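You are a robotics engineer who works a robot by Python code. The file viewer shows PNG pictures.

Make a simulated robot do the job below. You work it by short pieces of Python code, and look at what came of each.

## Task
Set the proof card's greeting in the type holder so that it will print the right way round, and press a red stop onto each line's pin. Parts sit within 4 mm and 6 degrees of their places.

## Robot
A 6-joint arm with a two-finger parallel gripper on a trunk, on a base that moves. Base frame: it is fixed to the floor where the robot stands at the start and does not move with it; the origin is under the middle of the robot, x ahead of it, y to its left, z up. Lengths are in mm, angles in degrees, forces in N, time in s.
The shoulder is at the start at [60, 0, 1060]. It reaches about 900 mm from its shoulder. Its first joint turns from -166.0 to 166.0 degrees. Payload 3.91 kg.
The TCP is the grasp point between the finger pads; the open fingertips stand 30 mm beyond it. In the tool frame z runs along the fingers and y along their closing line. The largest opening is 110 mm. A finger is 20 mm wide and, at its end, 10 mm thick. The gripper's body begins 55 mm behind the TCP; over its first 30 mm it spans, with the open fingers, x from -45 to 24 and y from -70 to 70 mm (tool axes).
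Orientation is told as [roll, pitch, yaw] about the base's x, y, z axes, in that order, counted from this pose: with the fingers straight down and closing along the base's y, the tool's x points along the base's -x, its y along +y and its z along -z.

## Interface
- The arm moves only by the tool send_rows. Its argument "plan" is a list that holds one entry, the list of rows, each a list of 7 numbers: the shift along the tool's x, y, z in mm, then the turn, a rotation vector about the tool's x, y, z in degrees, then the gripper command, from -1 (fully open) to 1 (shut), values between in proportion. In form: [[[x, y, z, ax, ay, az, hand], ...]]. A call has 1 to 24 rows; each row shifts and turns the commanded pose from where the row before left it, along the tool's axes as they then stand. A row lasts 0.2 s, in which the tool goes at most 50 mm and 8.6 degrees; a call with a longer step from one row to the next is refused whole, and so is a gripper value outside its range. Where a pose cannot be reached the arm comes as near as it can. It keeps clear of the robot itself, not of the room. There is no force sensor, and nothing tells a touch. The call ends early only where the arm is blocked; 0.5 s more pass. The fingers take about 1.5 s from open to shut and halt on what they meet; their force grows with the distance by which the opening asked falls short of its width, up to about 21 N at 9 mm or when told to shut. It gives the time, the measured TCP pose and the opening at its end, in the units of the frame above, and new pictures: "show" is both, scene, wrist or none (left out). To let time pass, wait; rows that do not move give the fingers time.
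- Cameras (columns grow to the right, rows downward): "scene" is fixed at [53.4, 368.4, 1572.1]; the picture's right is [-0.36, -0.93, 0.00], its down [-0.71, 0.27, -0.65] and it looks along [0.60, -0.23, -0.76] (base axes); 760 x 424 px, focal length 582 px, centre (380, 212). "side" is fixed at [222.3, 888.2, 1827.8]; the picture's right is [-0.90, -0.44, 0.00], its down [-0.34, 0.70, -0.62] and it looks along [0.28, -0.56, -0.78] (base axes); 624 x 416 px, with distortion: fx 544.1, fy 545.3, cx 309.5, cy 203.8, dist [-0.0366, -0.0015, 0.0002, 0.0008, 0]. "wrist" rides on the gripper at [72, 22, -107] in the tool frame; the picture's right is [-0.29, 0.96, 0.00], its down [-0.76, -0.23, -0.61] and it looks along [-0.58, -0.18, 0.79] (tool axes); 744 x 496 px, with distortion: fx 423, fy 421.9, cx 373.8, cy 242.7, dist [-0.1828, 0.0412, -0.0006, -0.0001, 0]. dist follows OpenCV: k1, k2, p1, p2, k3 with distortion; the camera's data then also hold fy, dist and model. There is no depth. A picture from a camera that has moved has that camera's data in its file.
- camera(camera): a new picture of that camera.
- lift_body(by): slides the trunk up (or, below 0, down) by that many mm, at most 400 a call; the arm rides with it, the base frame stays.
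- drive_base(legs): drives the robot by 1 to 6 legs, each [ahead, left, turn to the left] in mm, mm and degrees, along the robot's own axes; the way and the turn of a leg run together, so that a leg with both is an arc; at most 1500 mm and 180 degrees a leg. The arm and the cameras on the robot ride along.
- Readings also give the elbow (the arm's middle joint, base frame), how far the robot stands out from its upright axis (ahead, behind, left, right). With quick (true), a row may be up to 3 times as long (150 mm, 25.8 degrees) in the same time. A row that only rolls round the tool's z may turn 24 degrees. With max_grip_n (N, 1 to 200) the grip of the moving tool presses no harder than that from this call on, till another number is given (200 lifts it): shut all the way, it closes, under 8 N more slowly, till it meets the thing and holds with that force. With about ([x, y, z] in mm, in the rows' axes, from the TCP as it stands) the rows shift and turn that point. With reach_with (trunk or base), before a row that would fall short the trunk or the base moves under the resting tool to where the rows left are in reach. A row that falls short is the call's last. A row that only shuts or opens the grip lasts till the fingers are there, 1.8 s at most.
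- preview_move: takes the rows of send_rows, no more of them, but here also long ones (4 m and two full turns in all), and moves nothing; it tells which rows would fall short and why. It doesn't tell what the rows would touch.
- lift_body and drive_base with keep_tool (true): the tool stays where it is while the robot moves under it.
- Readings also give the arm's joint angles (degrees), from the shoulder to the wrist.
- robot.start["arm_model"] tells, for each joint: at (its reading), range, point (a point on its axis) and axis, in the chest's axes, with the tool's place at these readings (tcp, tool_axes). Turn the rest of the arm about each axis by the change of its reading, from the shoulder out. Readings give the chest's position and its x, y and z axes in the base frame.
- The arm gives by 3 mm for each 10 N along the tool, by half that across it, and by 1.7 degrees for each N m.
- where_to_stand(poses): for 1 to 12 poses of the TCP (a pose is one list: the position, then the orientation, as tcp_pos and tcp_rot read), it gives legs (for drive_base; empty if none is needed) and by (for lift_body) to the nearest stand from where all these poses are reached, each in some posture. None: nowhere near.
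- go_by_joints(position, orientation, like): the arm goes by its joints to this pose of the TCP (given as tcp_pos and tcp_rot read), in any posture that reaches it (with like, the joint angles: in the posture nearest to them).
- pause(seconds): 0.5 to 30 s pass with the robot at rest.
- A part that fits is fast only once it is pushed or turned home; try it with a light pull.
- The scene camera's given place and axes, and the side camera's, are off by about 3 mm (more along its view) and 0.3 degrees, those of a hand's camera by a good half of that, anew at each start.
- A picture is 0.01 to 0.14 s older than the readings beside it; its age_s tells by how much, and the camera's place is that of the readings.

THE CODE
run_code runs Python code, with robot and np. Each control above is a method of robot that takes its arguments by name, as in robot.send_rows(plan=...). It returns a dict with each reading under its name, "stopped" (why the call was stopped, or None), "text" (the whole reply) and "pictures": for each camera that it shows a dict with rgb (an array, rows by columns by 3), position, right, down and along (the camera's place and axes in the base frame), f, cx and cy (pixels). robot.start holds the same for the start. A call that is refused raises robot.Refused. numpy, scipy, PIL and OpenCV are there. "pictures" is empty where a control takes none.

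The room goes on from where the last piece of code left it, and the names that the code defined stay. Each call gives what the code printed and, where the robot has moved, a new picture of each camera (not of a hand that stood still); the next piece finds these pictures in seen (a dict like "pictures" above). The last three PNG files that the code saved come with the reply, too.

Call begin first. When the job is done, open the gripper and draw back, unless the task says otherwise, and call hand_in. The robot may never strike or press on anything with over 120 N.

Request:
begin()

```text
The code runs in /workdir/runs/start0.
clock: 0.0
tcp_pos: [395.6, -45.8, 1090.2]
tcp_rot: [0.0, 0.1, 0.0]
gripper_width: 109.8
joint angles: [7.8, 8.9, 0.0, 98.6, 0.0, 72.5, -7.8]
elbow: [86.2, -4.8, 1422.1]
trunk travel left (down, up): [-500.0, 90.0]
robot x, y, heading: [-2.3, -5.5, -0.0]
stands out: [440.0, 296.0, 296.0, 296.0]
chest position: [0.7, 0.4, 1060.5]
chest axes: [[1.0, 0.0, -0.0003], [0.0, 1.0, -0.0004], [0.0003, 0.0004, 1.0]]
at 0 s; pictures: scene, wrist, side
```

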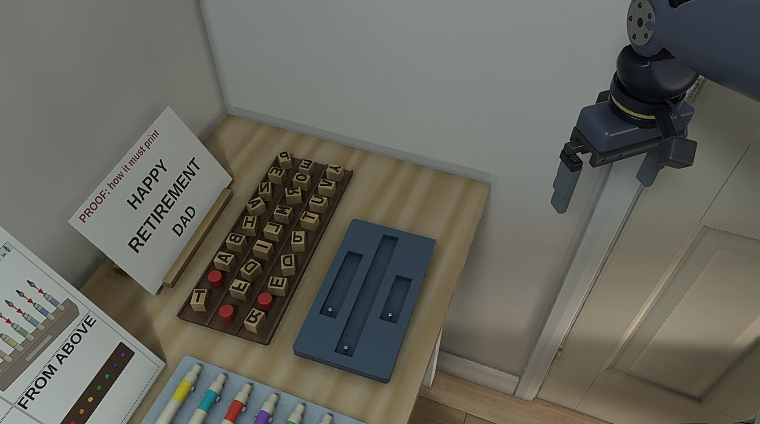

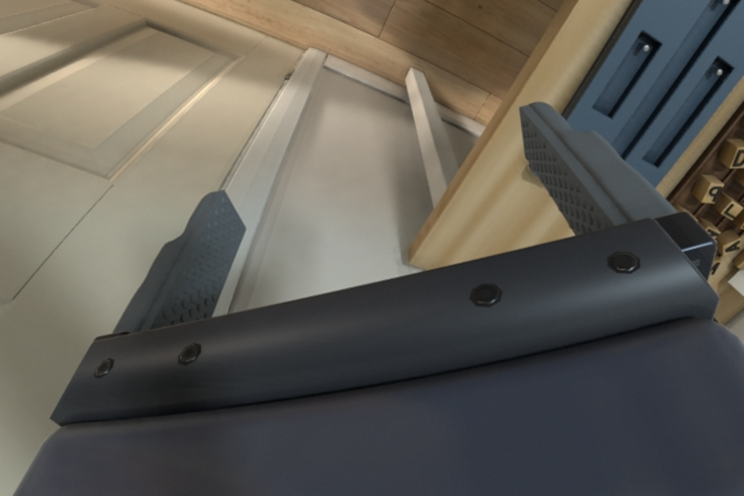

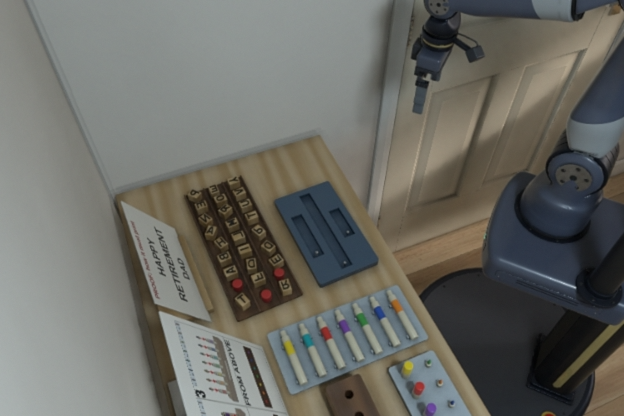

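```python
import numpy as np, cv2
from PIL import Image
s=robot.start
for k,v in s.items():
    if k!='pictures': print(k,v)
for k,p in s['pictures'].items():
    print(k,{a:b for a,b in p.items() if a!='rgb'})
im=s['pictures']['scene']['rgb']
Image.fromarray(im[130:400,160:460]).resize((1200,1080),Image.LANCZOS).save('a.png')
im=s['pictures']['side']['rgb']
Image.fromarray(im[160:340,170:400]).resize((1150,900),Image.LANCZOS).save('b.png')
```

```text
stopped None
text clock: 0.0
tcp_pos: [395.6, -45.8, 1090.2]
tcp_rot: [0.0, 0.1, 0.0]
gripper_width: 109.8
joint angles: [7.8, 8.9, 0.0, 98.6, 0.0, 72.5, -7.8]
elbow: [86.2, -4.8, 1422.1]
trunk travel left (down, up): [-500.0, 90.0]
robot x, y, heading: [-2.3, -5.5, -0.0]
stands out: [440.0, 296.0, 296.0, 296.0]
chest position: [0.7, 0.4, 1060.5]
chest axes: [[1.0, 0.0, -0.0003], [0.0, 1.0, -0.0004], [0.0003, 0.0004, 1.0]]
clock 0.0
tcp_pos [395.6, -45.8, 1090.2]
tcp_rot [0.0, 0.1, 0.0]
gripper_width 109.8
joint angles [7.8, 8.9, 0.0, 98.6, 0.0, 72.5, -7.8]
elbow [86.2, -4.8, 1422.1]
trunk travel left (down, up) [-500.0, 90.0]
robot x, y, heading [-2.3, -5.5, -0.0]
stands out [440.0, 296.0, 296.0, 296.0]
chest position [0.7, 0.4, 1060.5]
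chest axes [[1.0, 0.0, -0.0003], [0.0, 1.0, -0.0004], [0.0003, 0.0004, 1.0]]
arm_model {'at': [7.75, 8.9, 0.0, 98.6, 0.0, 72.51, -7.75], 'range': [[-164.0, 164.0], [-84.0, 118.0], [0.0, 0.0], [2.0, 152.0], [-164.0, 164.0], [-115.0, 115.0], [-172.0, 172.0]], 'point': [[59.7, -0.3, -165.5], [59.7, -0.4, 0.2], [76.4, -2.7, 108.1], [86.0, -4.1, 364.4], [178.7, -16.7, 303.5], [394.6, -46.1, 234.9], [394.6, -46.1, 164.9]], 'axis': [[0.0003, 0.0004, -1.0], [0.1349, 0.9909, 0.0004], [0.0, 0.0, 0.0], [0.1349, 0.9909, 0.0004], [0.9451, -0.1285, -0.3005], [0.1349, 0.9909, 0.0003], [0.0001, 0.0003, -1.0]], 'slides': [False, False, False, False, False, False, False], 'tcp': [394.7, -46.0, 29.9], 'tool_axes': [[-1.0, 0.0, -0.0001], [0.0, 1.0, 0.0003], [0.0001, 0.0003, -1.0]]}
scene {'position': array([  53.4,  368.4, 1572.1]), 'right': array([-0.3589, -0.9334,  0.    ]), 'down': array([-0.7108,  0.2733, -0.6481]), 'along': array([ 0.605 , -0.2326, -0.7615]), 'f': 582.5, 'cx': 380.0, 'cy': 212.0, 'age_s': 0.135}
wrist {'position': array([ 321.6,  -22.9, 1195.6]), 'right': array([0.2902, 0.957 , 0.001 ]), 'down': array([ 0.7604, -0.2312,  0.6068]), 'along': array([ 0.581 , -0.1753, -0.7948]), 'f': 423.0, 'cx': 373.8, 'cy': 242.7, 'fy': 421.9, 'dist': array([-1.828e-01,  4.120e-02, -6.000e-04, -1.000e-04,  0.000e+00]), 'model': 'radial', 'age_s': 0.14}
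side {'position': array([ 222.3,  888.2, 1827.8]), 'right': array([-0.8979, -0.4401,  0.    ]), 'down': array([-0.3436,  0.7009, -0.625 ]), 'along': array([ 0.2751, -0.5612, -0.7806]), 'f': 544.1, 'cx': 309.5, 'cy': 203.8, 'fy': 545.3, 'dist': array([-0.0366, -0.0015,  0.0002,  0.0008,  0.    ]), 'model': 'radial', 'age_s': 0.122}
at 0 s; pictures: a.png, b.png
```

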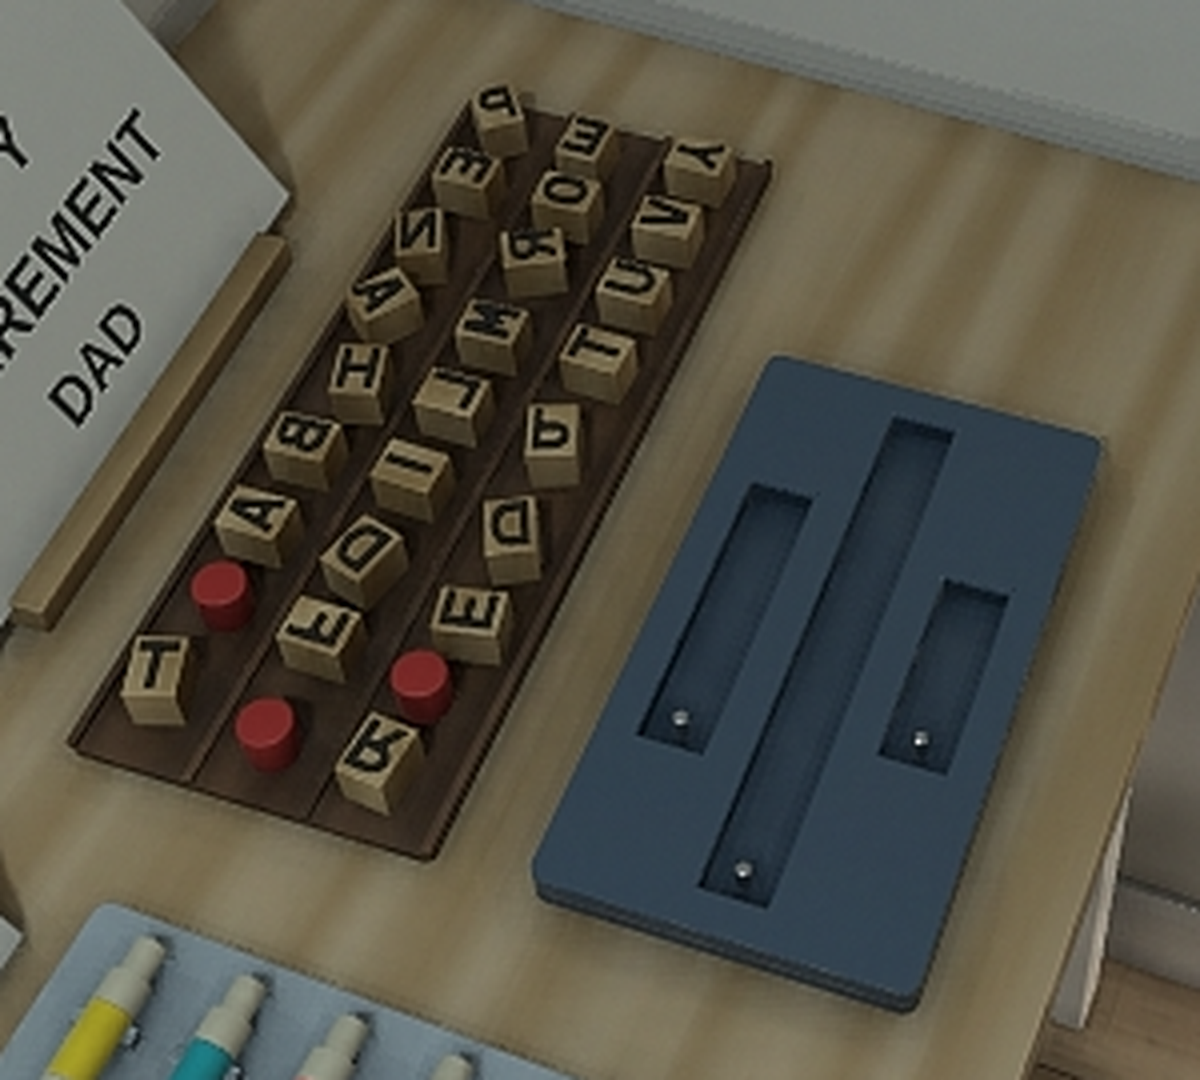

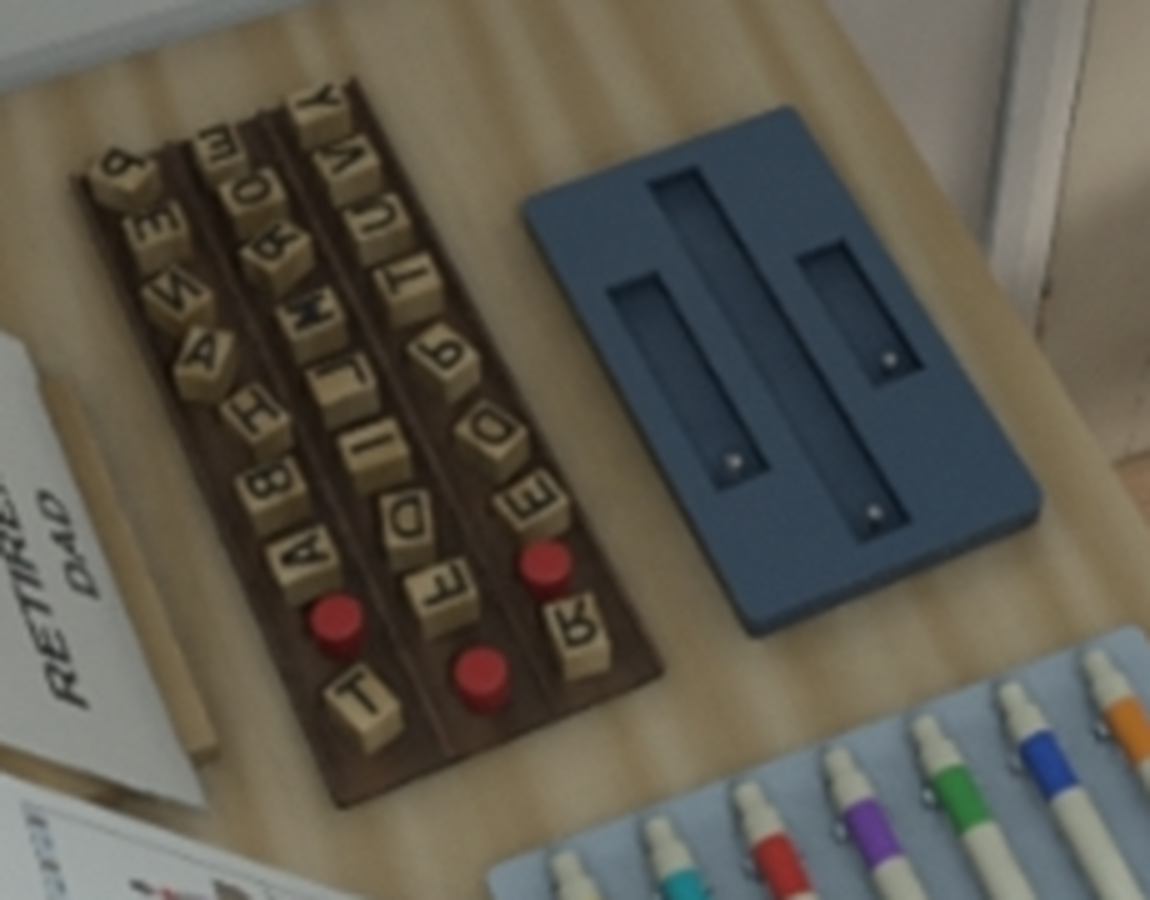

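```python
from scipy.spatial.transform import Rotation as Rot
def Kd(p):
    K=np.array([[p['f'],0,p['cx']],[0,p.get('fy',p['f']),p['cy']],[0,0,1.]])
    return K,np.array(p.get('dist',np.zeros(5)),float)
def Rc(p): 
    R=np.array([p['right'],p['down'],p['along']],float)
    u,_,vt=np.linalg.svd(R); return u@vt
def ray(p,uv):
    K,d=Kd(p)
    uv=np.array(uv,float).reshape(-1,1,2)
    n=cv2.undistortPointsIter(uv,K,d,None,None,(cv2.TERM_CRITERIA_COUNT|cv2.TERM_CRITERIA_EPS,50,1e-9)).reshape(-1,2)
    v=np.c_[n,np.ones(len(n))]@Rc(p)
    return v/np.linalg.norm(v,axis=1,keepdims=True)
def proj(p,X):
    K,d=Kd(p); X=np.array(X,float).reshape(-1,3)
    c=(X-p['position'])@Rc(p).T
    x=c[:,0]/c[:,2]; y=c[:,1]/c[:,2]; r2=x*x+y*y
    f=1+d[0]*r2+d[1]*r2*r2+d[4]*r2**3
    xd=x*f+2*d[2]*x*y+d[3]*(r2+2*x*x); yd=y*f+d[2]*(r2+2*y*y)+2*d[3]*x*y
    return np.c_[K[0,0]*xd+K[0,2],K[1,1]*yd+K[1,2]]
def onz(p,uv,z):
    v=ray(p,uv); t=(z-p['position'][2])/v[:,2]
    return p['position']+v*t[:,None]
def tri(obs):
    A=np.zeros((3,3));b=np.zeros(3)
    for p,uv in obs:
        v=ray(p,uv)[0]; M=np.eye(3)-np.outer(v,v); A+=M; b+=M@p['position']
    X=np.linalg.solve(A,b)
    return X,[np.round(proj(p,X)[0]-uv,1) for p,uv in obs]
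np.set_printoptions(precision=2,suppress=True,linewidth=160)
S0=s['pictures']['scene'];D0=s['pictures']['side']
def a(u,v): return np.array([(u+.5)/4-.5+160,(v+.5)/4-.5+130])
def b(u,v): return np.array([(u+.5)/5-.5+170,(v+.5)/5-.5+160])
for n,pa,pb in [('pin1',(680,718),(733,461)),('pin2',(743,870),(874,513)),('pin3',(921,739),(889,359)),
  ('stop1',(220,583),(337,617)),('stop2',(266,722),(481,671)),('stop3',(420,673),(545,562)),
  ('s2 far l',(892,417),(648,181)),('s2 far r',(955,430),(697,166)),('s2 near l',(698,885),(861,543)),('s2 near r',(768,908),(911,524)),
  ('s1 far l',(752,482),(607,290)),('s1 far r',(815,497),(659,271)),('s1 near l',(638,734),(718,491)),('s1 near r',(705,755),(770,469)),
  ('s3 far l',(946,577),(797,258)),('s3 far r',(1009,594),(844,239)),('s3 near l',(878,754),(877,387)),('s3 near r',(948,774),(925,369)),
  ('tray nl',(68,745),(338,805)),('tray nr',(432,860),(663,672)),('tray fr',(772,162),(354,78)),('T',(157,660),(358,695)),('Y',(702,155),(316,98))]:
    print(n,*tri([(S0,a(*pa)),(D0,b(*pb))]))
def ortho(p,z,x0,x1,y0,y1,sc=4):
    # picture: right=+x, up=+y
    xs=x0+(np.arange(int((x1-x0)*sc))+.5)/sc; ys=y1-(np.arange(int((y1-y0)*sc))+.5)/sc
    X,Y=np.meshgrid(xs,ys); P=np.c_[X.ravel(),Y.ravel(),np.full(X.size,z)]
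    uv=proj(p,P).astype(np.float32)
    c=(P-p['position'])@Rc(p).T
    bad=(c[:,2]<1)|(np.hypot(c[:,0],c[:,1])>1.5*c[:,2]); uv[bad]=-10
    return cv2.remap(p['rgb'],uv[:,0].reshape(X.shape),uv[:,1].reshape(X.shape),cv2.INTER_CUBIC)
```

```text
pin1 [505.82 275.28 812.75] [array([ 0.1, -0.4]), array([0.1, 0.2])]
pin2 [437.78 273.46 813.91] [array([ 0.1, -0.5]), array([0.2, 0.3])]
pin3 [465.18 194.13 813.36] [array([ 0.1, -0.7]), array([0.2, 0.4])]
stop1 [621.63 424.79 820.25] [array([-0.1,  0.4]), array([-0.1, -0.2])]
stop2 [553.99 420.43 819.95] [array([-0.1,  0.3]), array([-0.1, -0.2])]
stop3 [554.6  361.91 820.03] [array([-0.,  0.]), array([-0., -0.])]
s2 far l [612.01 148.6  812.88] [array([ 0.2, -0.8]), array([0.2, 0.5])]
s2 far r [596.78 126.81 810.46] [array([ 0. , -0.1]), array([0. , 0.1])]
s2 near l [436.7  290.68 815.53] [array([ 0. , -0.2]), array([0.1, 0.1])]
s2 near r [421.64 269.79 811.4 ] [array([ 0.1, -0.3]), array([0.1, 0.2])]
s1 far l [600.86 214.17 811.64] [array([ 0. , -0.2]), array([0.1, 0.1])]
s1 far r [584.31 193.05 811.55] [array([ 0., -0.]), array([0., 0.])]
s1 near l [505.21 292.   812.03] [array([ 0.1, -0.3]), array([0.1, 0.2])]
s1 near r [489.3  270.9  810.49] [array([ 0.1, -0.7]), array([0.2, 0.4])]
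s3 far l [528.55 158.55 812.97] [array([ 0. , -0.1]), array([0. , 0.1])]
s3 far r [513.19 138.11 812.18] [array([ 0.1, -0.4]), array([0.1, 0.2])]
s3 near l [463.61 211.93 815.32] [array([ 0.1, -0.5]), array([0.1, 0.3])]
s3 near r [449.03 189.84 810.59] [array([ 0.1, -0.4]), array([0.1, 0.3])]
tray nl [582.55 493.23 802.32] [array([-0.1,  0.3]), array([-0.1, -0.2])]
tray nr [490.39 376.5  797.39] [array([ 0. , -0.2]), array([0.1, 0.1])]
tray fr [782.56 142.41 798.16] [array([ 0.1, -0.3]), array([0.1, 0.2])]
T [594.3  453.48 821.36] [array([-0.1,  0.4]), array([-0.1, -0.3])]
Y [782.63 175.34 815.56] [array([ 0.2, -0.7]), array([0.1, 0.5])]
at 0 s; pictures: none, as the robot has not moved
```

```python
TH=np.radians(-39.0)
U=np.array([np.cos(TH),np.sin(TH),0]);V=np.array([-np.sin(TH),np.cos(TH),0]);Z=np.array([0,0,1.])
B=np.array([U,V,Z])
def t2b(P): return np.array(P,float)@B
def b2t(P): return np.array(P,float)@B.T
def ortho(p,z,x0,x1,y0,y1,sc=4,grid=0):
    xs=x0+(np.arange(int(round((x1-x0)*sc)))+.5)/sc; ys=y1-(np.arange(int(round((y1-y0)*sc)))+.5)/sc
    X,Y=np.meshgrid(xs,ys); P=t2b(np.c_[X.ravel(),Y.ravel(),np.full(X.size,z)])
    uv=proj(p,P).astype(np.float32)
    c=(P-p['position'])@Rc(p).T
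    bad=(c[:,2]<1)|(np.hypot(c[:,0],c[:,1])>1.6*c[:,2]); uv[bad]=-10
    o=cv2.remap(np.ascontiguousarray(p['rgb']),uv[:,0].reshape(X.shape),uv[:,1].reshape(X.shape),cv2.INTER_CUBIC)
    if grid:
        for x in np.arange(np.ceil(x0/grid)*grid,x1,grid):
            px=int((x-x0)*sc); cv2.line(o,(px,0),(px,12),(255,255,0),1); cv2.putText(o,'%d'%x,(px+2,22),0,0.4,(255,255,0),1)
        for y in np.arange(np.ceil(y0/grid)*grid,y1,grid):
            py=int((y1-y)*sc); cv2.line(o,(0,py),(12,py),(255,255,0),1); cv2.putText(o,'%d'%y,(14,py+4),0,0.4,(255,255,0),1)
    return o
def save(im,n): Image.fromarray(im).save(n)
def gain(im,g=1.5): return np.clip(im.astype(float)*g,0,255).astype(np.uint8)
save(gain(ortho(S0,820,100,560,400,790,3,20)),'a.png')
save(gain(ortho(S0,795,-300,800,100,1000,1,100)),'b.png')
save(gain(ortho(D0,0,-700,900,-600,700,0.7,100)),'c.png')
print(b2t(onz(S0,[(490,183),(410,424),(228,115)],795)))
print(b2t([395.6,-45.8,1090]))
```

```text
[[567.14 354.02 795.  ]
 [ 96.98 370.91 795.  ]
 [590.4  899.28 795.  ]]
[ 336.26  213.37 1090.  ]
at 0 s; pictures: a.png, b.png, c.png
```

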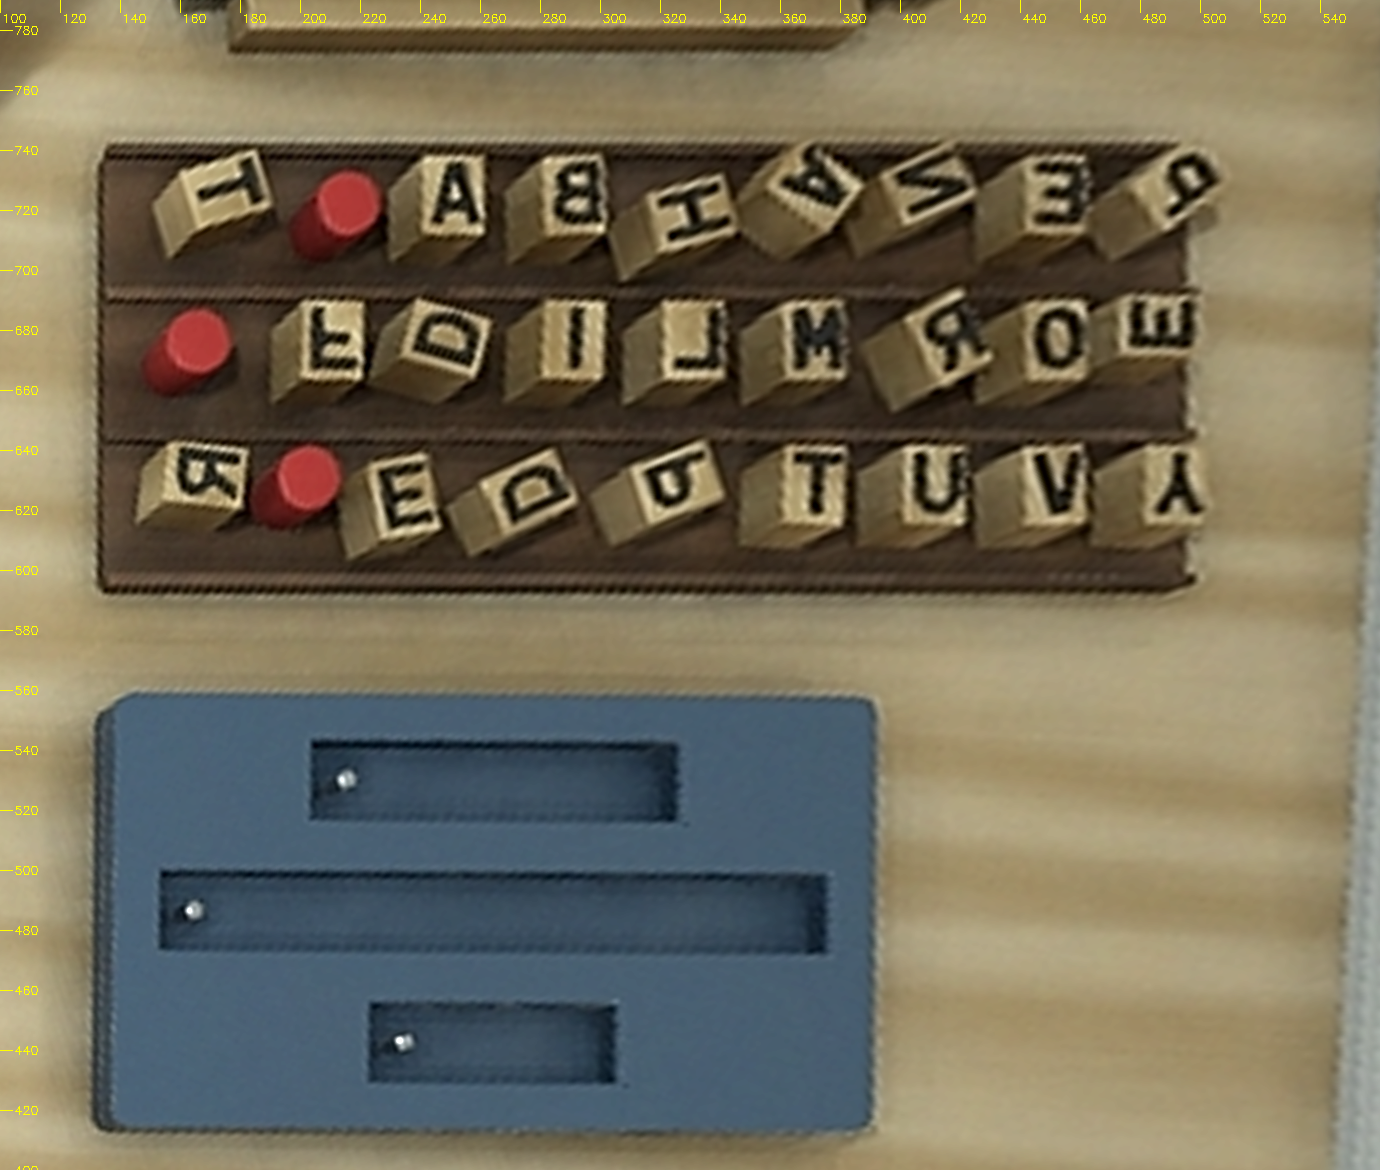

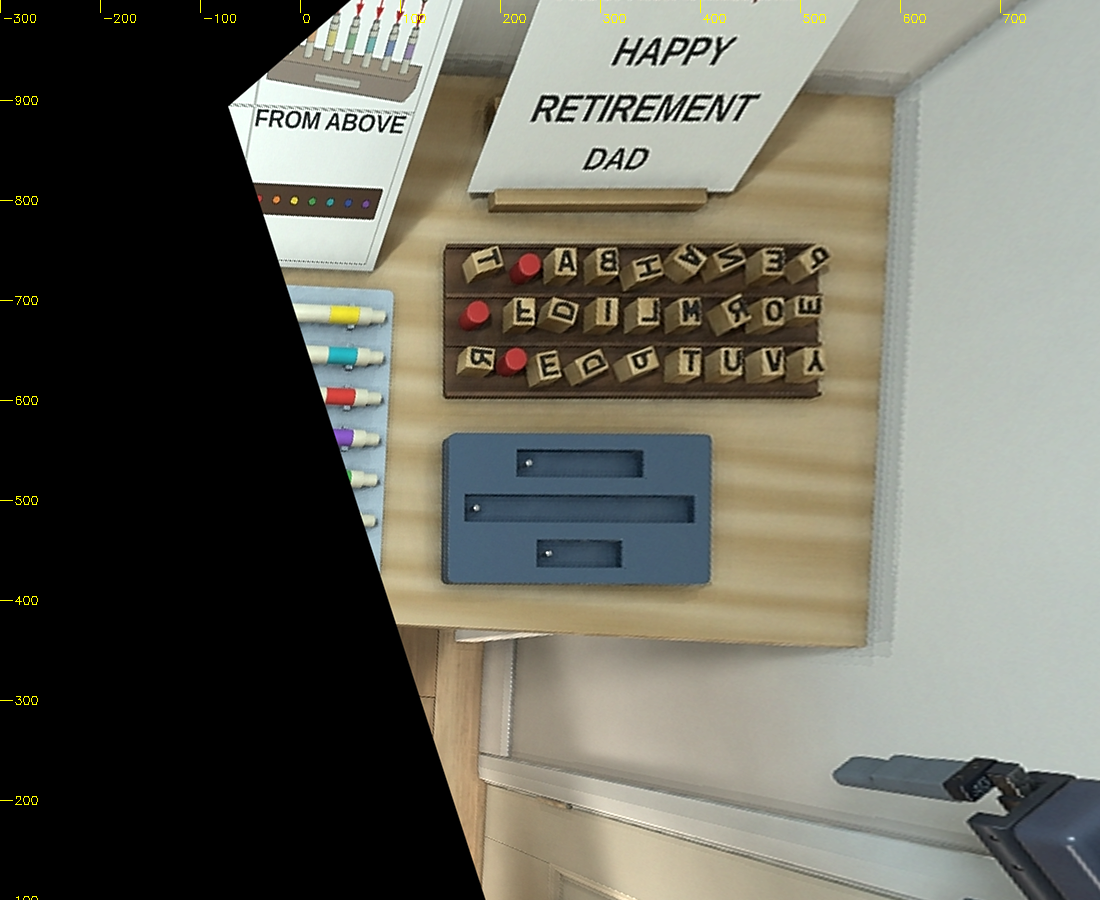

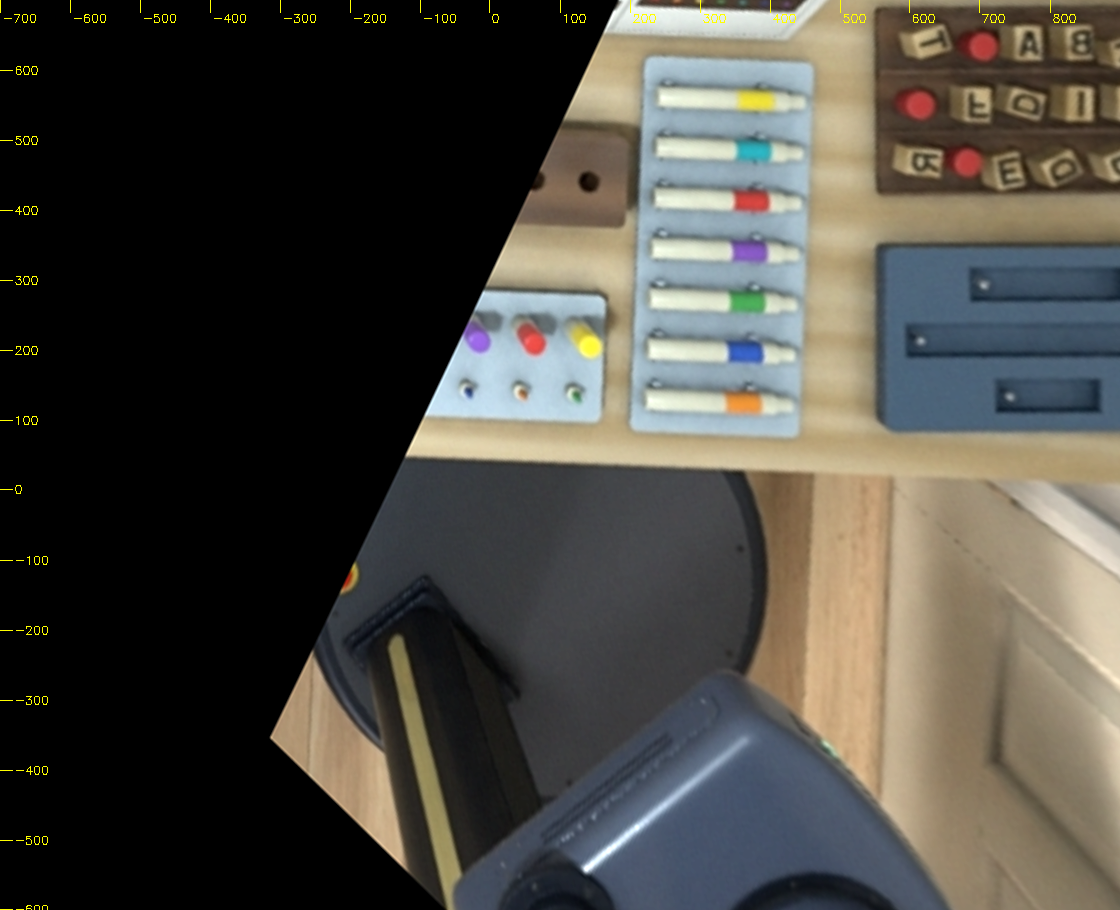

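```python
def Rtool(rot): return Rot.from_euler('xyz',rot,degrees=True).as_matrix()@np.diag([-1.,1,-1])
r=robot.drive_base(legs=[[0,0,51]]);print(r['text'])
r=robot.drive_base(legs=[[95,-190,0]]);print(r['text'])
print(b2t(r['tcp_pos']),b2t(r['chest position']))
for k,p in r['pictures'].items(): print(k,{a:b for a,b in p.items() if a!='rgb'})
```

```text
clock: 2.6
tcp_pos: [279.9, 281.6, 1089.4]
tcp_rot: [-0.1, 0.0, 51.6]
gripper_width: 109.8
joint angles: [7.7, 8.9, 0.0, 98.6, -0.1, 72.5, -7.7]
elbow: [59.1, 62.0, 1422.8]
trunk travel left (down, up): [-500.0, 90.0]
robot x, y, heading: [-1.3, -0.8, 51.7]
stands out: [440.0, 296.0, 296.0, 296.0]
chest position: [0.3, 0.5, 1060.5]
chest axes: [[0.6214, 0.7835, -0.0003], [-0.7835, 0.6214, -0.0004], [-0.0001, 0.0005, 1.0]]
clock: 4.4
tcp_pos: [487.4, 241.0, 1089.0]
tcp_rot: [0.1, -0.1, 52.0]
gripper_width: 109.8
joint angles: [7.7, 9.0, 0.0, 98.6, 0.0, 72.5, -7.7]
elbow: [265.5, 22.3, 1423.5]
trunk travel left (down, up): [-500.0, 90.0]
robot x, y, heading: [209.7, -39.5, 52.0]
stands out: [440.0, 296.0, 296.0, 296.0]
chest position: [207.5, -42.0, 1059.8]
chest axes: [[0.6152, 0.7884, -0.0001], [-0.7884, 0.6152, -0.0007], [-0.0004, 0.0005, 1.0]]
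[ 227.11  494.02 1089.  ] [ 187.69   97.94 1059.8 ]
scene {'position': array([  53.4,  368.4, 1572.1]), 'right': array([-0.36, -0.93,  0.  ]), 'down': array([-0.71,  0.27, -0.65]), 'along': array([ 0.6 , -0.23, -0.76]), 'f': 582.5, 'cx': 380.0, 'cy': 212.0, 'age_s': 0.123}
at 4 s; pictures: scene, wrist, side
```

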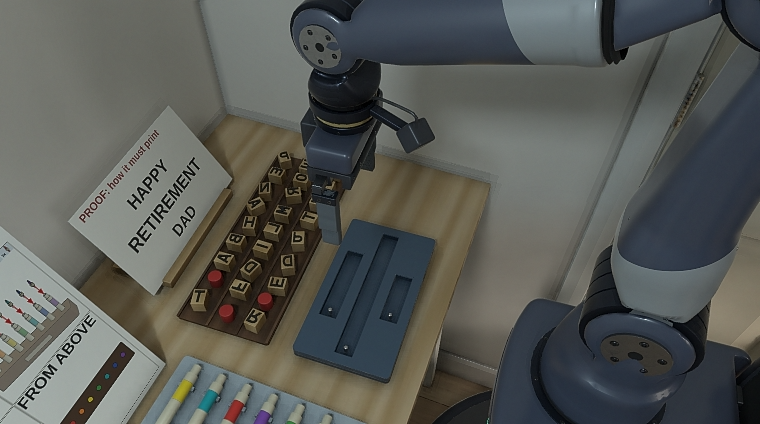

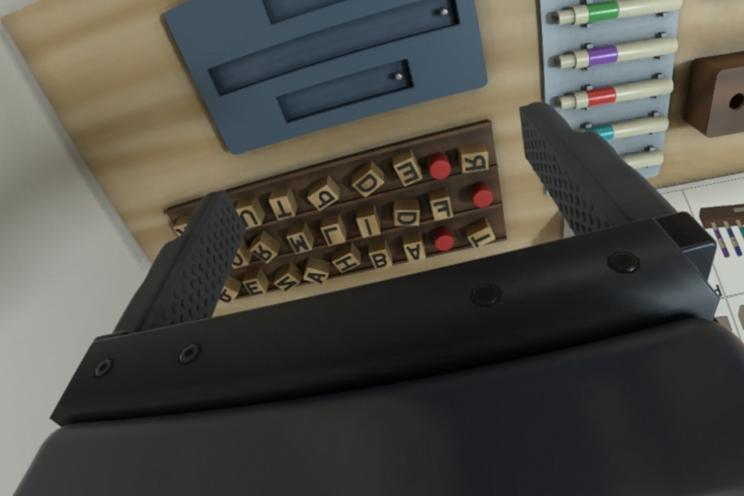

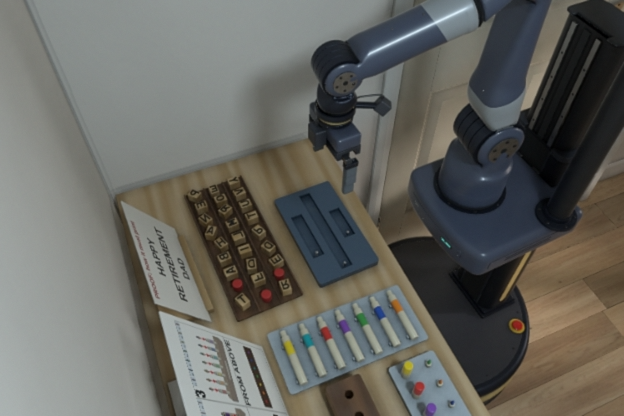

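```python
def Rpsi(psi,tilt=(0,0)):  # tool axes in base frame; psi=0: tool y=+V, tool x=-U
    return Rtool([0,0,psi+np.degrees(TH)])@Rot.from_rotvec(np.radians([tilt[0],tilt[1],0])).as_matrix()
def psi_of(R):
    y=b2t(R[:,1]); return np.degrees(np.arctan2(-y[0],y[1]))
class St: pass
C=St(); C.p=np.array(r['tcp_pos'],float); C.R=Rtool(r['tcp_rot']); C.h=-1.; C.r=r
C.psi=psi_of(C.R)
LOG=[];PICS=[]
def hand(w): return float(np.clip(1-2*w/110.,-1,1))
def status(r):
    R=Rtool(r['tcp_rot']); p=np.array(r['tcp_pos'])
    return 'tcp %s psi %.1f | err %s rot %s | w %.1f q %s %s'%(b2t(p),psi_of(R),b2t(p-C.p),b2t(Rot.from_matrix(R@C.R.T).as_rotvec(degrees=True)),r['gripper_width'],r['joint angles'],r['stopped'] or '')
def send(rows,show='none',verbose=True,**kw):
    for i in range(0,len(rows),24):
        ch=rows[i:i+24]; last=i+24>=len(rows)
        r=robot.send_rows(plan=[[[float(x) for x in w] for w in ch]],show=show if last else 'none',**kw)
        for w in ch:
            C.p=C.p+C.R@np.array(w[:3]); C.R=C.R@Rot.from_rotvec(w[3:6],degrees=True).as_matrix(); C.h=w[6]
        C.r=r; LOG.append((C.p.copy(),C.R.copy(),np.array(r['tcp_pos']),Rtool(r['tcp_rot']),r['joint angles'],r['gripper_width']))
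        if r['stopped']:
            print(r['text']); raise RuntimeError('stopped: %s'%r['stopped'])
    if verbose: print(status(r))
    return r
def rows_to(p0,R0,p1,psi0,psi1,tilt0,tilt1,h,step=40,astep=8):
    n=int(max(1,np.ceil(np.linalg.norm(p1-p0)/step),np.ceil((abs(psi1-psi0)+np.linalg.norm(np.subtract(tilt1,tilt0)))/astep)))
    rows=[];p=p0.copy();R=R0.copy()
    for i in range(1,n+1):
        f=i/n; pn=p0+(p1-p0)*f; Rn=Rpsi(psi0+(psi1-psi0)*f,np.array(tilt0)+(np.array(tilt1)-tilt0)*f)
        rows.append(list(R.T@(pn-p))+list(Rot.from_matrix(R.T@Rn).as_rotvec(degrees=True))+[h]); p,R=pn,Rn
    return rows
C.tilt=(0,0)
def move(pt=None,psi=None,h=None,tilt=(0,0),step=40,show='none',wait=0,verbose=True,**kw):
    p1=C.p.copy() if pt is None else t2b(pt); psi=C.psi if psi is None else psi; h=C.h if h is None else h
    rows=rows_to(C.p,C.R,p1,C.psi,psi,C.tilt,tilt,h,step)+[[0]*6+[h]]*wait
    C.psi=psi;C.tilt=tilt
    return send(rows,show,verbose,**kw)
def snap(cam='wrist'):
    r=robot.camera(camera=cam); p=dict(r['pictures'][cam])
    p['cp']=C.p.copy();p['cR']=C.R.copy();p['mp']=np.array(C.r['tcp_pos']);p['mR']=Rtool(C.r['tcp_rot']);p['w']=C.r['gripper_width']
    if cam=='wrist': PICS.append(p)
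    return p
move([300,490,1000],0)
move([330,490,900],0,wait=1)
p=snap(); print({a:b for a,b in p.items() if a!='rgb'})
print(robot.camera(camera='wrist')['text'])
```

```text
tcp [ 299.72  492.08 1000.9 ] psi 0.1 | err [-0.28  2.08  0.9 ] rot [-0.3 -0.2  0.1] | w 109.8 q [19.4, 18.4, 0.0, 104.6, -0.4, 57.2, 71.7] 
tcp [330.4  491.06 898.9 ] psi 0.3 | err [ 0.4   1.06 -1.1 ] rot [-0.3 -0.3  0.3] | w 109.8 q [23.9, 32.7, 0.0, 107.9, -0.6, 39.7, 67.3] 
{'position': array([ 523.2,  236. , 1004.9]), 'right': array([ 0.82,  0.57, -0.  ]), 'down': array([ 0.45, -0.65,  0.61]), 'along': array([ 0.34, -0.51, -0.79]), 'f': 423.0, 'cx': 373.8, 'cy': 242.7, 'fy': 421.9, 'dist': array([-0.18,  0.04, -0.  , -0.  ,  0.  ]), 'model': 'radial', 'age_s': 0.116, 'cp': array([564.83, 173.13, 900.  ]), 'cR': array([[-0.78,  0.63,  0.  ],
       [ 0.63,  0.78,  0.  ],
       [ 0.  , -0.  , -1.  ]]), 'mp': array([565.8, 173.7, 898.9]), 'mR': array([[-0.78,  0.63,  0.  ],
       [ 0.63,  0.78, -0.01],
       [-0.01, -0.01, -1.  ]]), 'w': 109.8}
taken
at 8 s; pictures: scene, wrist, side
```

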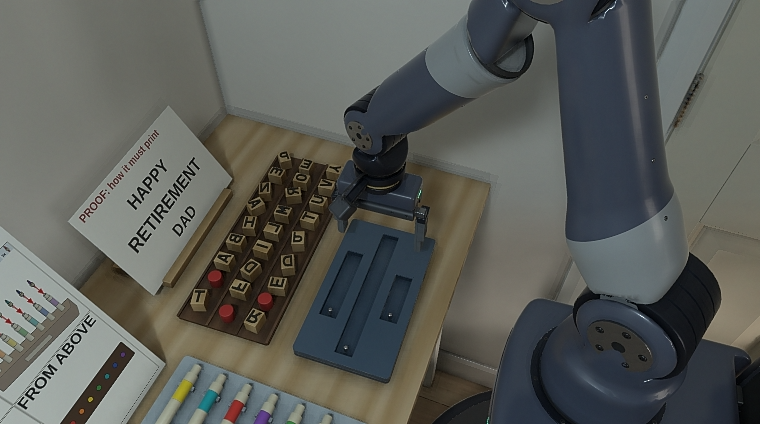

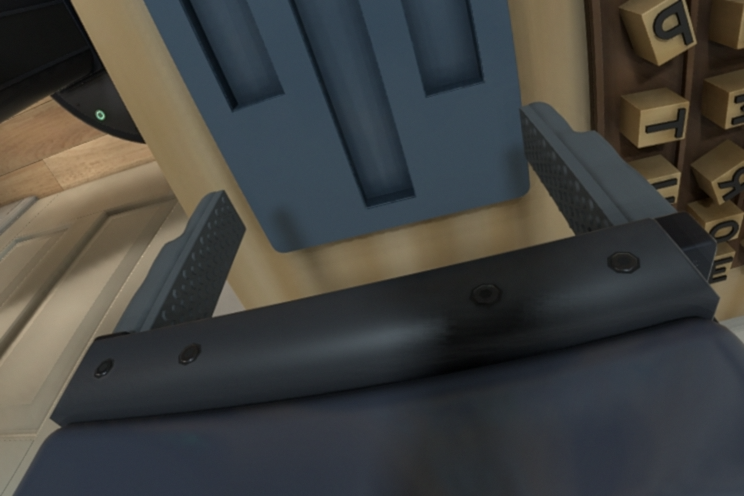

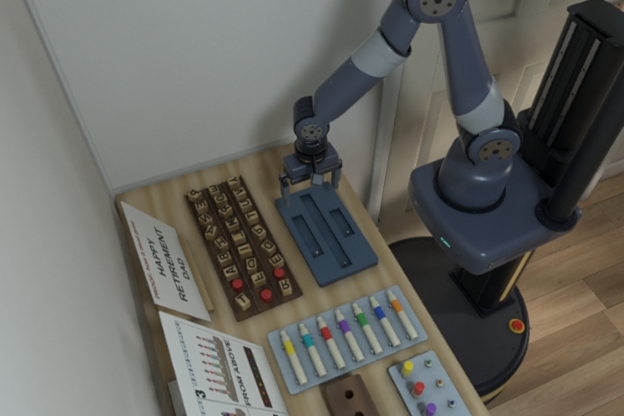

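```python
for n,pa,pb in [('tl',(68,220),(156,305)),('tr',(168,106),(122,202)),('br',(232,180),(176,229)),('bl',(157,295),(210,320)),('tabFR',(490,183),(320,136)),('tabBR',(228,115),(114,194))]:
    X,e=tri([(S0,np.array(pa)),(D0,np.array(pb))]);print(n,b2t(X),e)
for pt,psi in [([230,490,900],0),([290,490,960],0),([250,490,890],45),([265,520,900],90),([265,500,900],135),([250,490,900],180),([200,490,950],180)]:
    move(pt,psi,wait=1); snap()
def sheet(ims,cols=2):
    h,w=ims[0].shape[:2]; rows=(len(ims)+cols-1)//cols
    o=np.zeros((rows*h,cols*w,3),np.uint8)
    for i,m in enumerate(ims): o[i//cols*h:i//cols*h+m.shape[0],i%cols*w:i%cols*w+m.shape[1]]=m
    return o
save(sheet([p['rgb'][:350] for p in PICS]),'a.png')
for p in PICS: print(p['mR'].T@(p['position']-p['mp']), (p['mR'].T@Rc(p).T).T.ravel().round(4)*100)
```

```text
tl [158.92 884.47 953.72] [array([-0.9,  3.1]), array([-0.9, -2.2])]
tr [420.43 886.53 951.93] [array([-0.2,  0.9]), array([-0.2, -0.7])]
br [418.7  799.13 806.57] [array([-0. ,  0.2]), array([-0. , -0.1])]
bl [167.91 800.48 799.06] [array([ 0.1, -0.3]), array([0.1, 0.2])]
tabFR [572.14 354.37 788.29] [array([-0.2,  0.6]), array([-0.1, -0.4])]
tabBR [606.6  910.19 781.5 ] [array([ 0.2, -0.9]), array([0.2, 0.7])]
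tcp [233.25 488.83 901.6 ] psi 0.3 | err [ 3.25 -1.17  1.6 ] rot [-0.3 -0.3  0.3] | w 109.8 q [8.6, 29.4, 0.0, 112.9, -0.6, 38.0, 82.7] 
tcp [292.77 489.54 961.4 ] psi 0.4 | err [ 2.77 -0.46  1.4 ] rot [-0.3 -0.1  0.4] | w 109.8 q [18.4, 22.5, 0.0, 108.0, -0.2, 49.7, 72.5] 
tcp [251.83 490.36 890.  ] psi 45.0 | err [1.83 0.36 0.  ] rot [-0.07  0.07 -0.  ] | w 109.8 q [11.8, 31.5, 0.0, 112.5, 0.1, 36.1, 34.1] 
tcp [266.37 521.18 901.4 ] psi 90.0 | err [1.37 1.18 1.4 ] rot [-0.3 -0.2  0. ] | w 109.8 q [13.1, 33.5, 0.0, 105.8, -0.2, 41.1, -11.9] 
tcp [266.41 499.85 900.4 ] psi 135.2 | err [ 1.41 -0.15  0.4 ] rot [-0.21 -0.21  0.2 ] | w 109.8 q [13.8, 31.3, 0.0, 109.9, -0.4, 38.9, -57.5] 
tcp [252.22 490.03 902.1 ] psi -179.9 | err [2.22 0.03 2.1 ] rot [-0.1 -0.1  0.1] | w 109.8 q [11.8, 29.9, 0.0, 112.3, -0.2, 37.8, -100.7] 
tcp [199.29 491.05 950.2 ] psi -179.9 | err [-0.71  1.05  0.2 ] rot [-0.1 -0.2  0.1] | w 109.8 q [3.0, 22.2, 0.0, 111.4, -0.3, 46.5, -91.8] 
[  71.64   21.43 -106.49] [-29.04  95.69   0.01 -75.97 -23.05 -60.8  -58.18 -17.66  79.39]
[  71.78   22.72 -107.8 ] [-28.92  95.73   0.01 -75.87 -22.92 -60.98 -58.37 -17.64  79.26]
[  71.43   21.99 -106.84] [-29.26  95.62  -0.16 -75.9  -23.33 -60.79 -58.16 -17.67  79.4 ]
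[  71.59   21.88 -107.98] [-28.95  95.72  -0.   -76.09 -23.01 -60.66 -58.07 -17.56  79.5 ]
[  71.71   20.12 -107.1 ] [-28.97  95.71  -0.15 -76.07 -23.12 -60.66 -58.09 -17.45  79.5 ]
[  71.03   21.74 -107.73] [-29.29  95.62  -0.03 -75.96 -23.29 -60.73 -58.07 -17.76  79.45]
[  71.37   22.16 -105.84] [-29.17  95.65   0.02 -75.92 -23.14 -60.83 -58.18 -17.76  79.37]
[  72.41   21.47 -106.41] [-29.26  95.62   0.   -75.96 -23.24 -60.74 -58.08 -17.78  79.44]
at 19 s; pictures: scene, wrist, side, a.png
```

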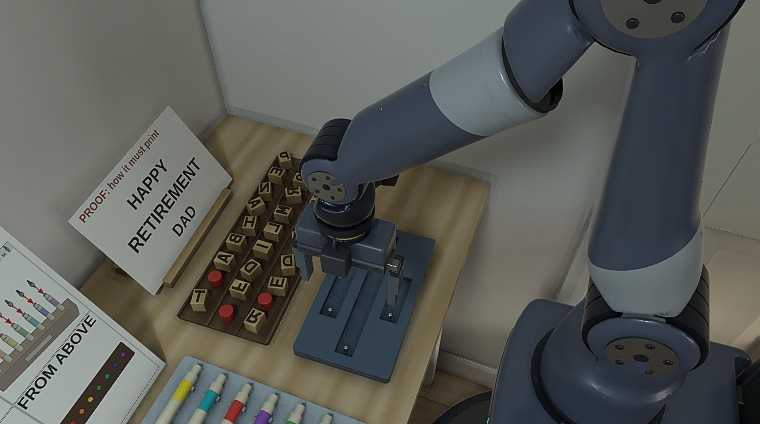

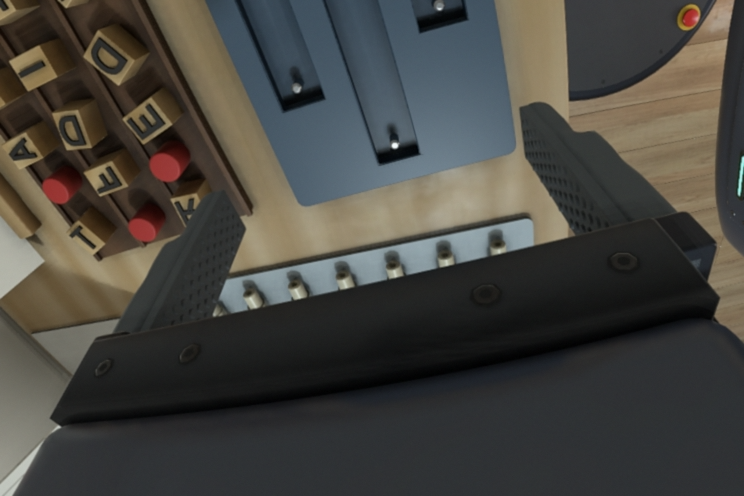

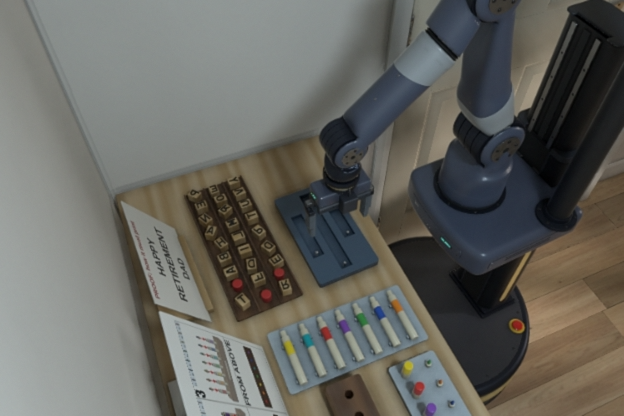

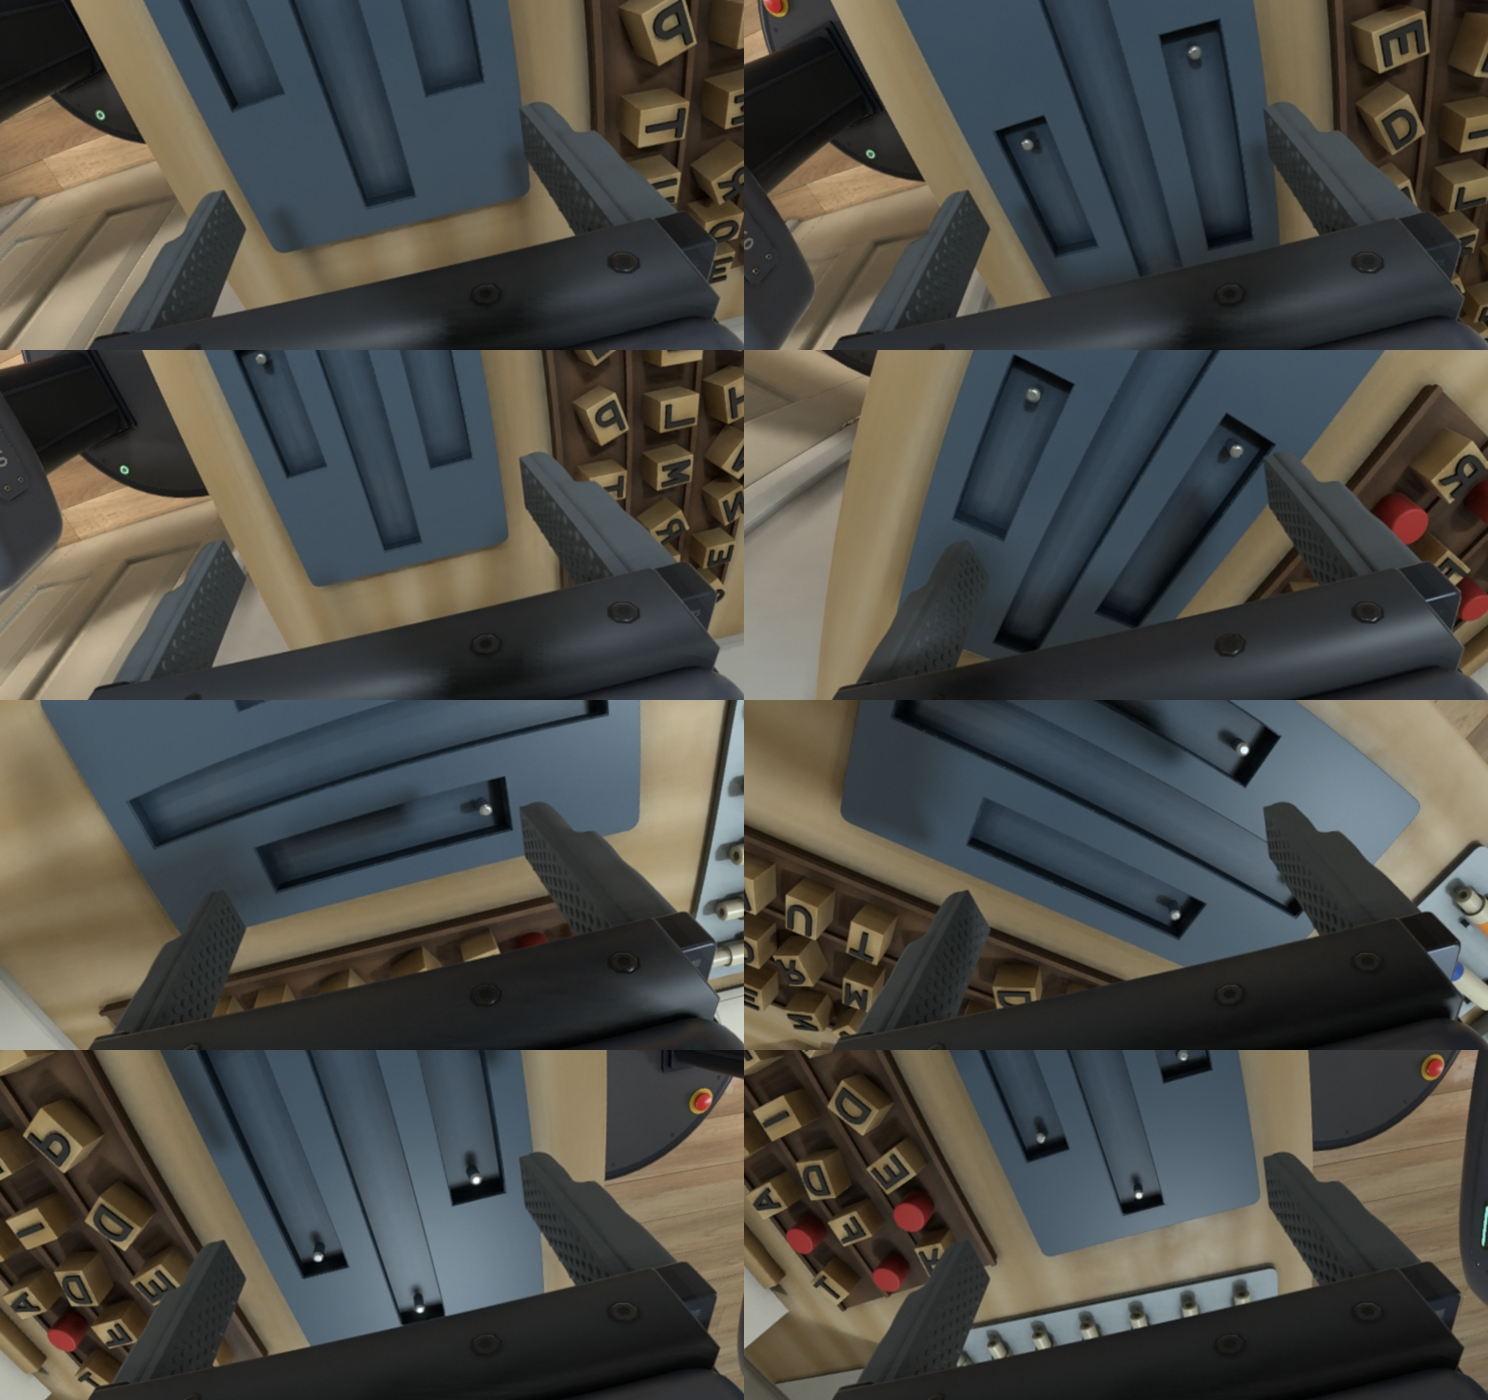

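```python
import time
save(sheet([gain(ortho(PICS[i],812,130,410,405,575,2.6,20),1.6) for i in (0,1,3,4,6,7)]),'a.png')
save(np.array(Image.fromarray(gain(PICS[1]['rgb'][0:280,200:560],1.7)).resize((1440,1120),Image.BICUBIC)),'b.png')
r=robot.pause(seconds=1); print(status(r))
```

```text
tcp [199.43 491.03 950.  ] psi -179.9 | err [-0.57  1.03  0.  ] rot [-0.1 -0.1  0.1] | w 109.8 q [3.1, 22.3, 0.0, 111.4, -0.2, 46.5, -91.9]
at 20 s; pictures: scene, wrist, side, a.png, b.png
```

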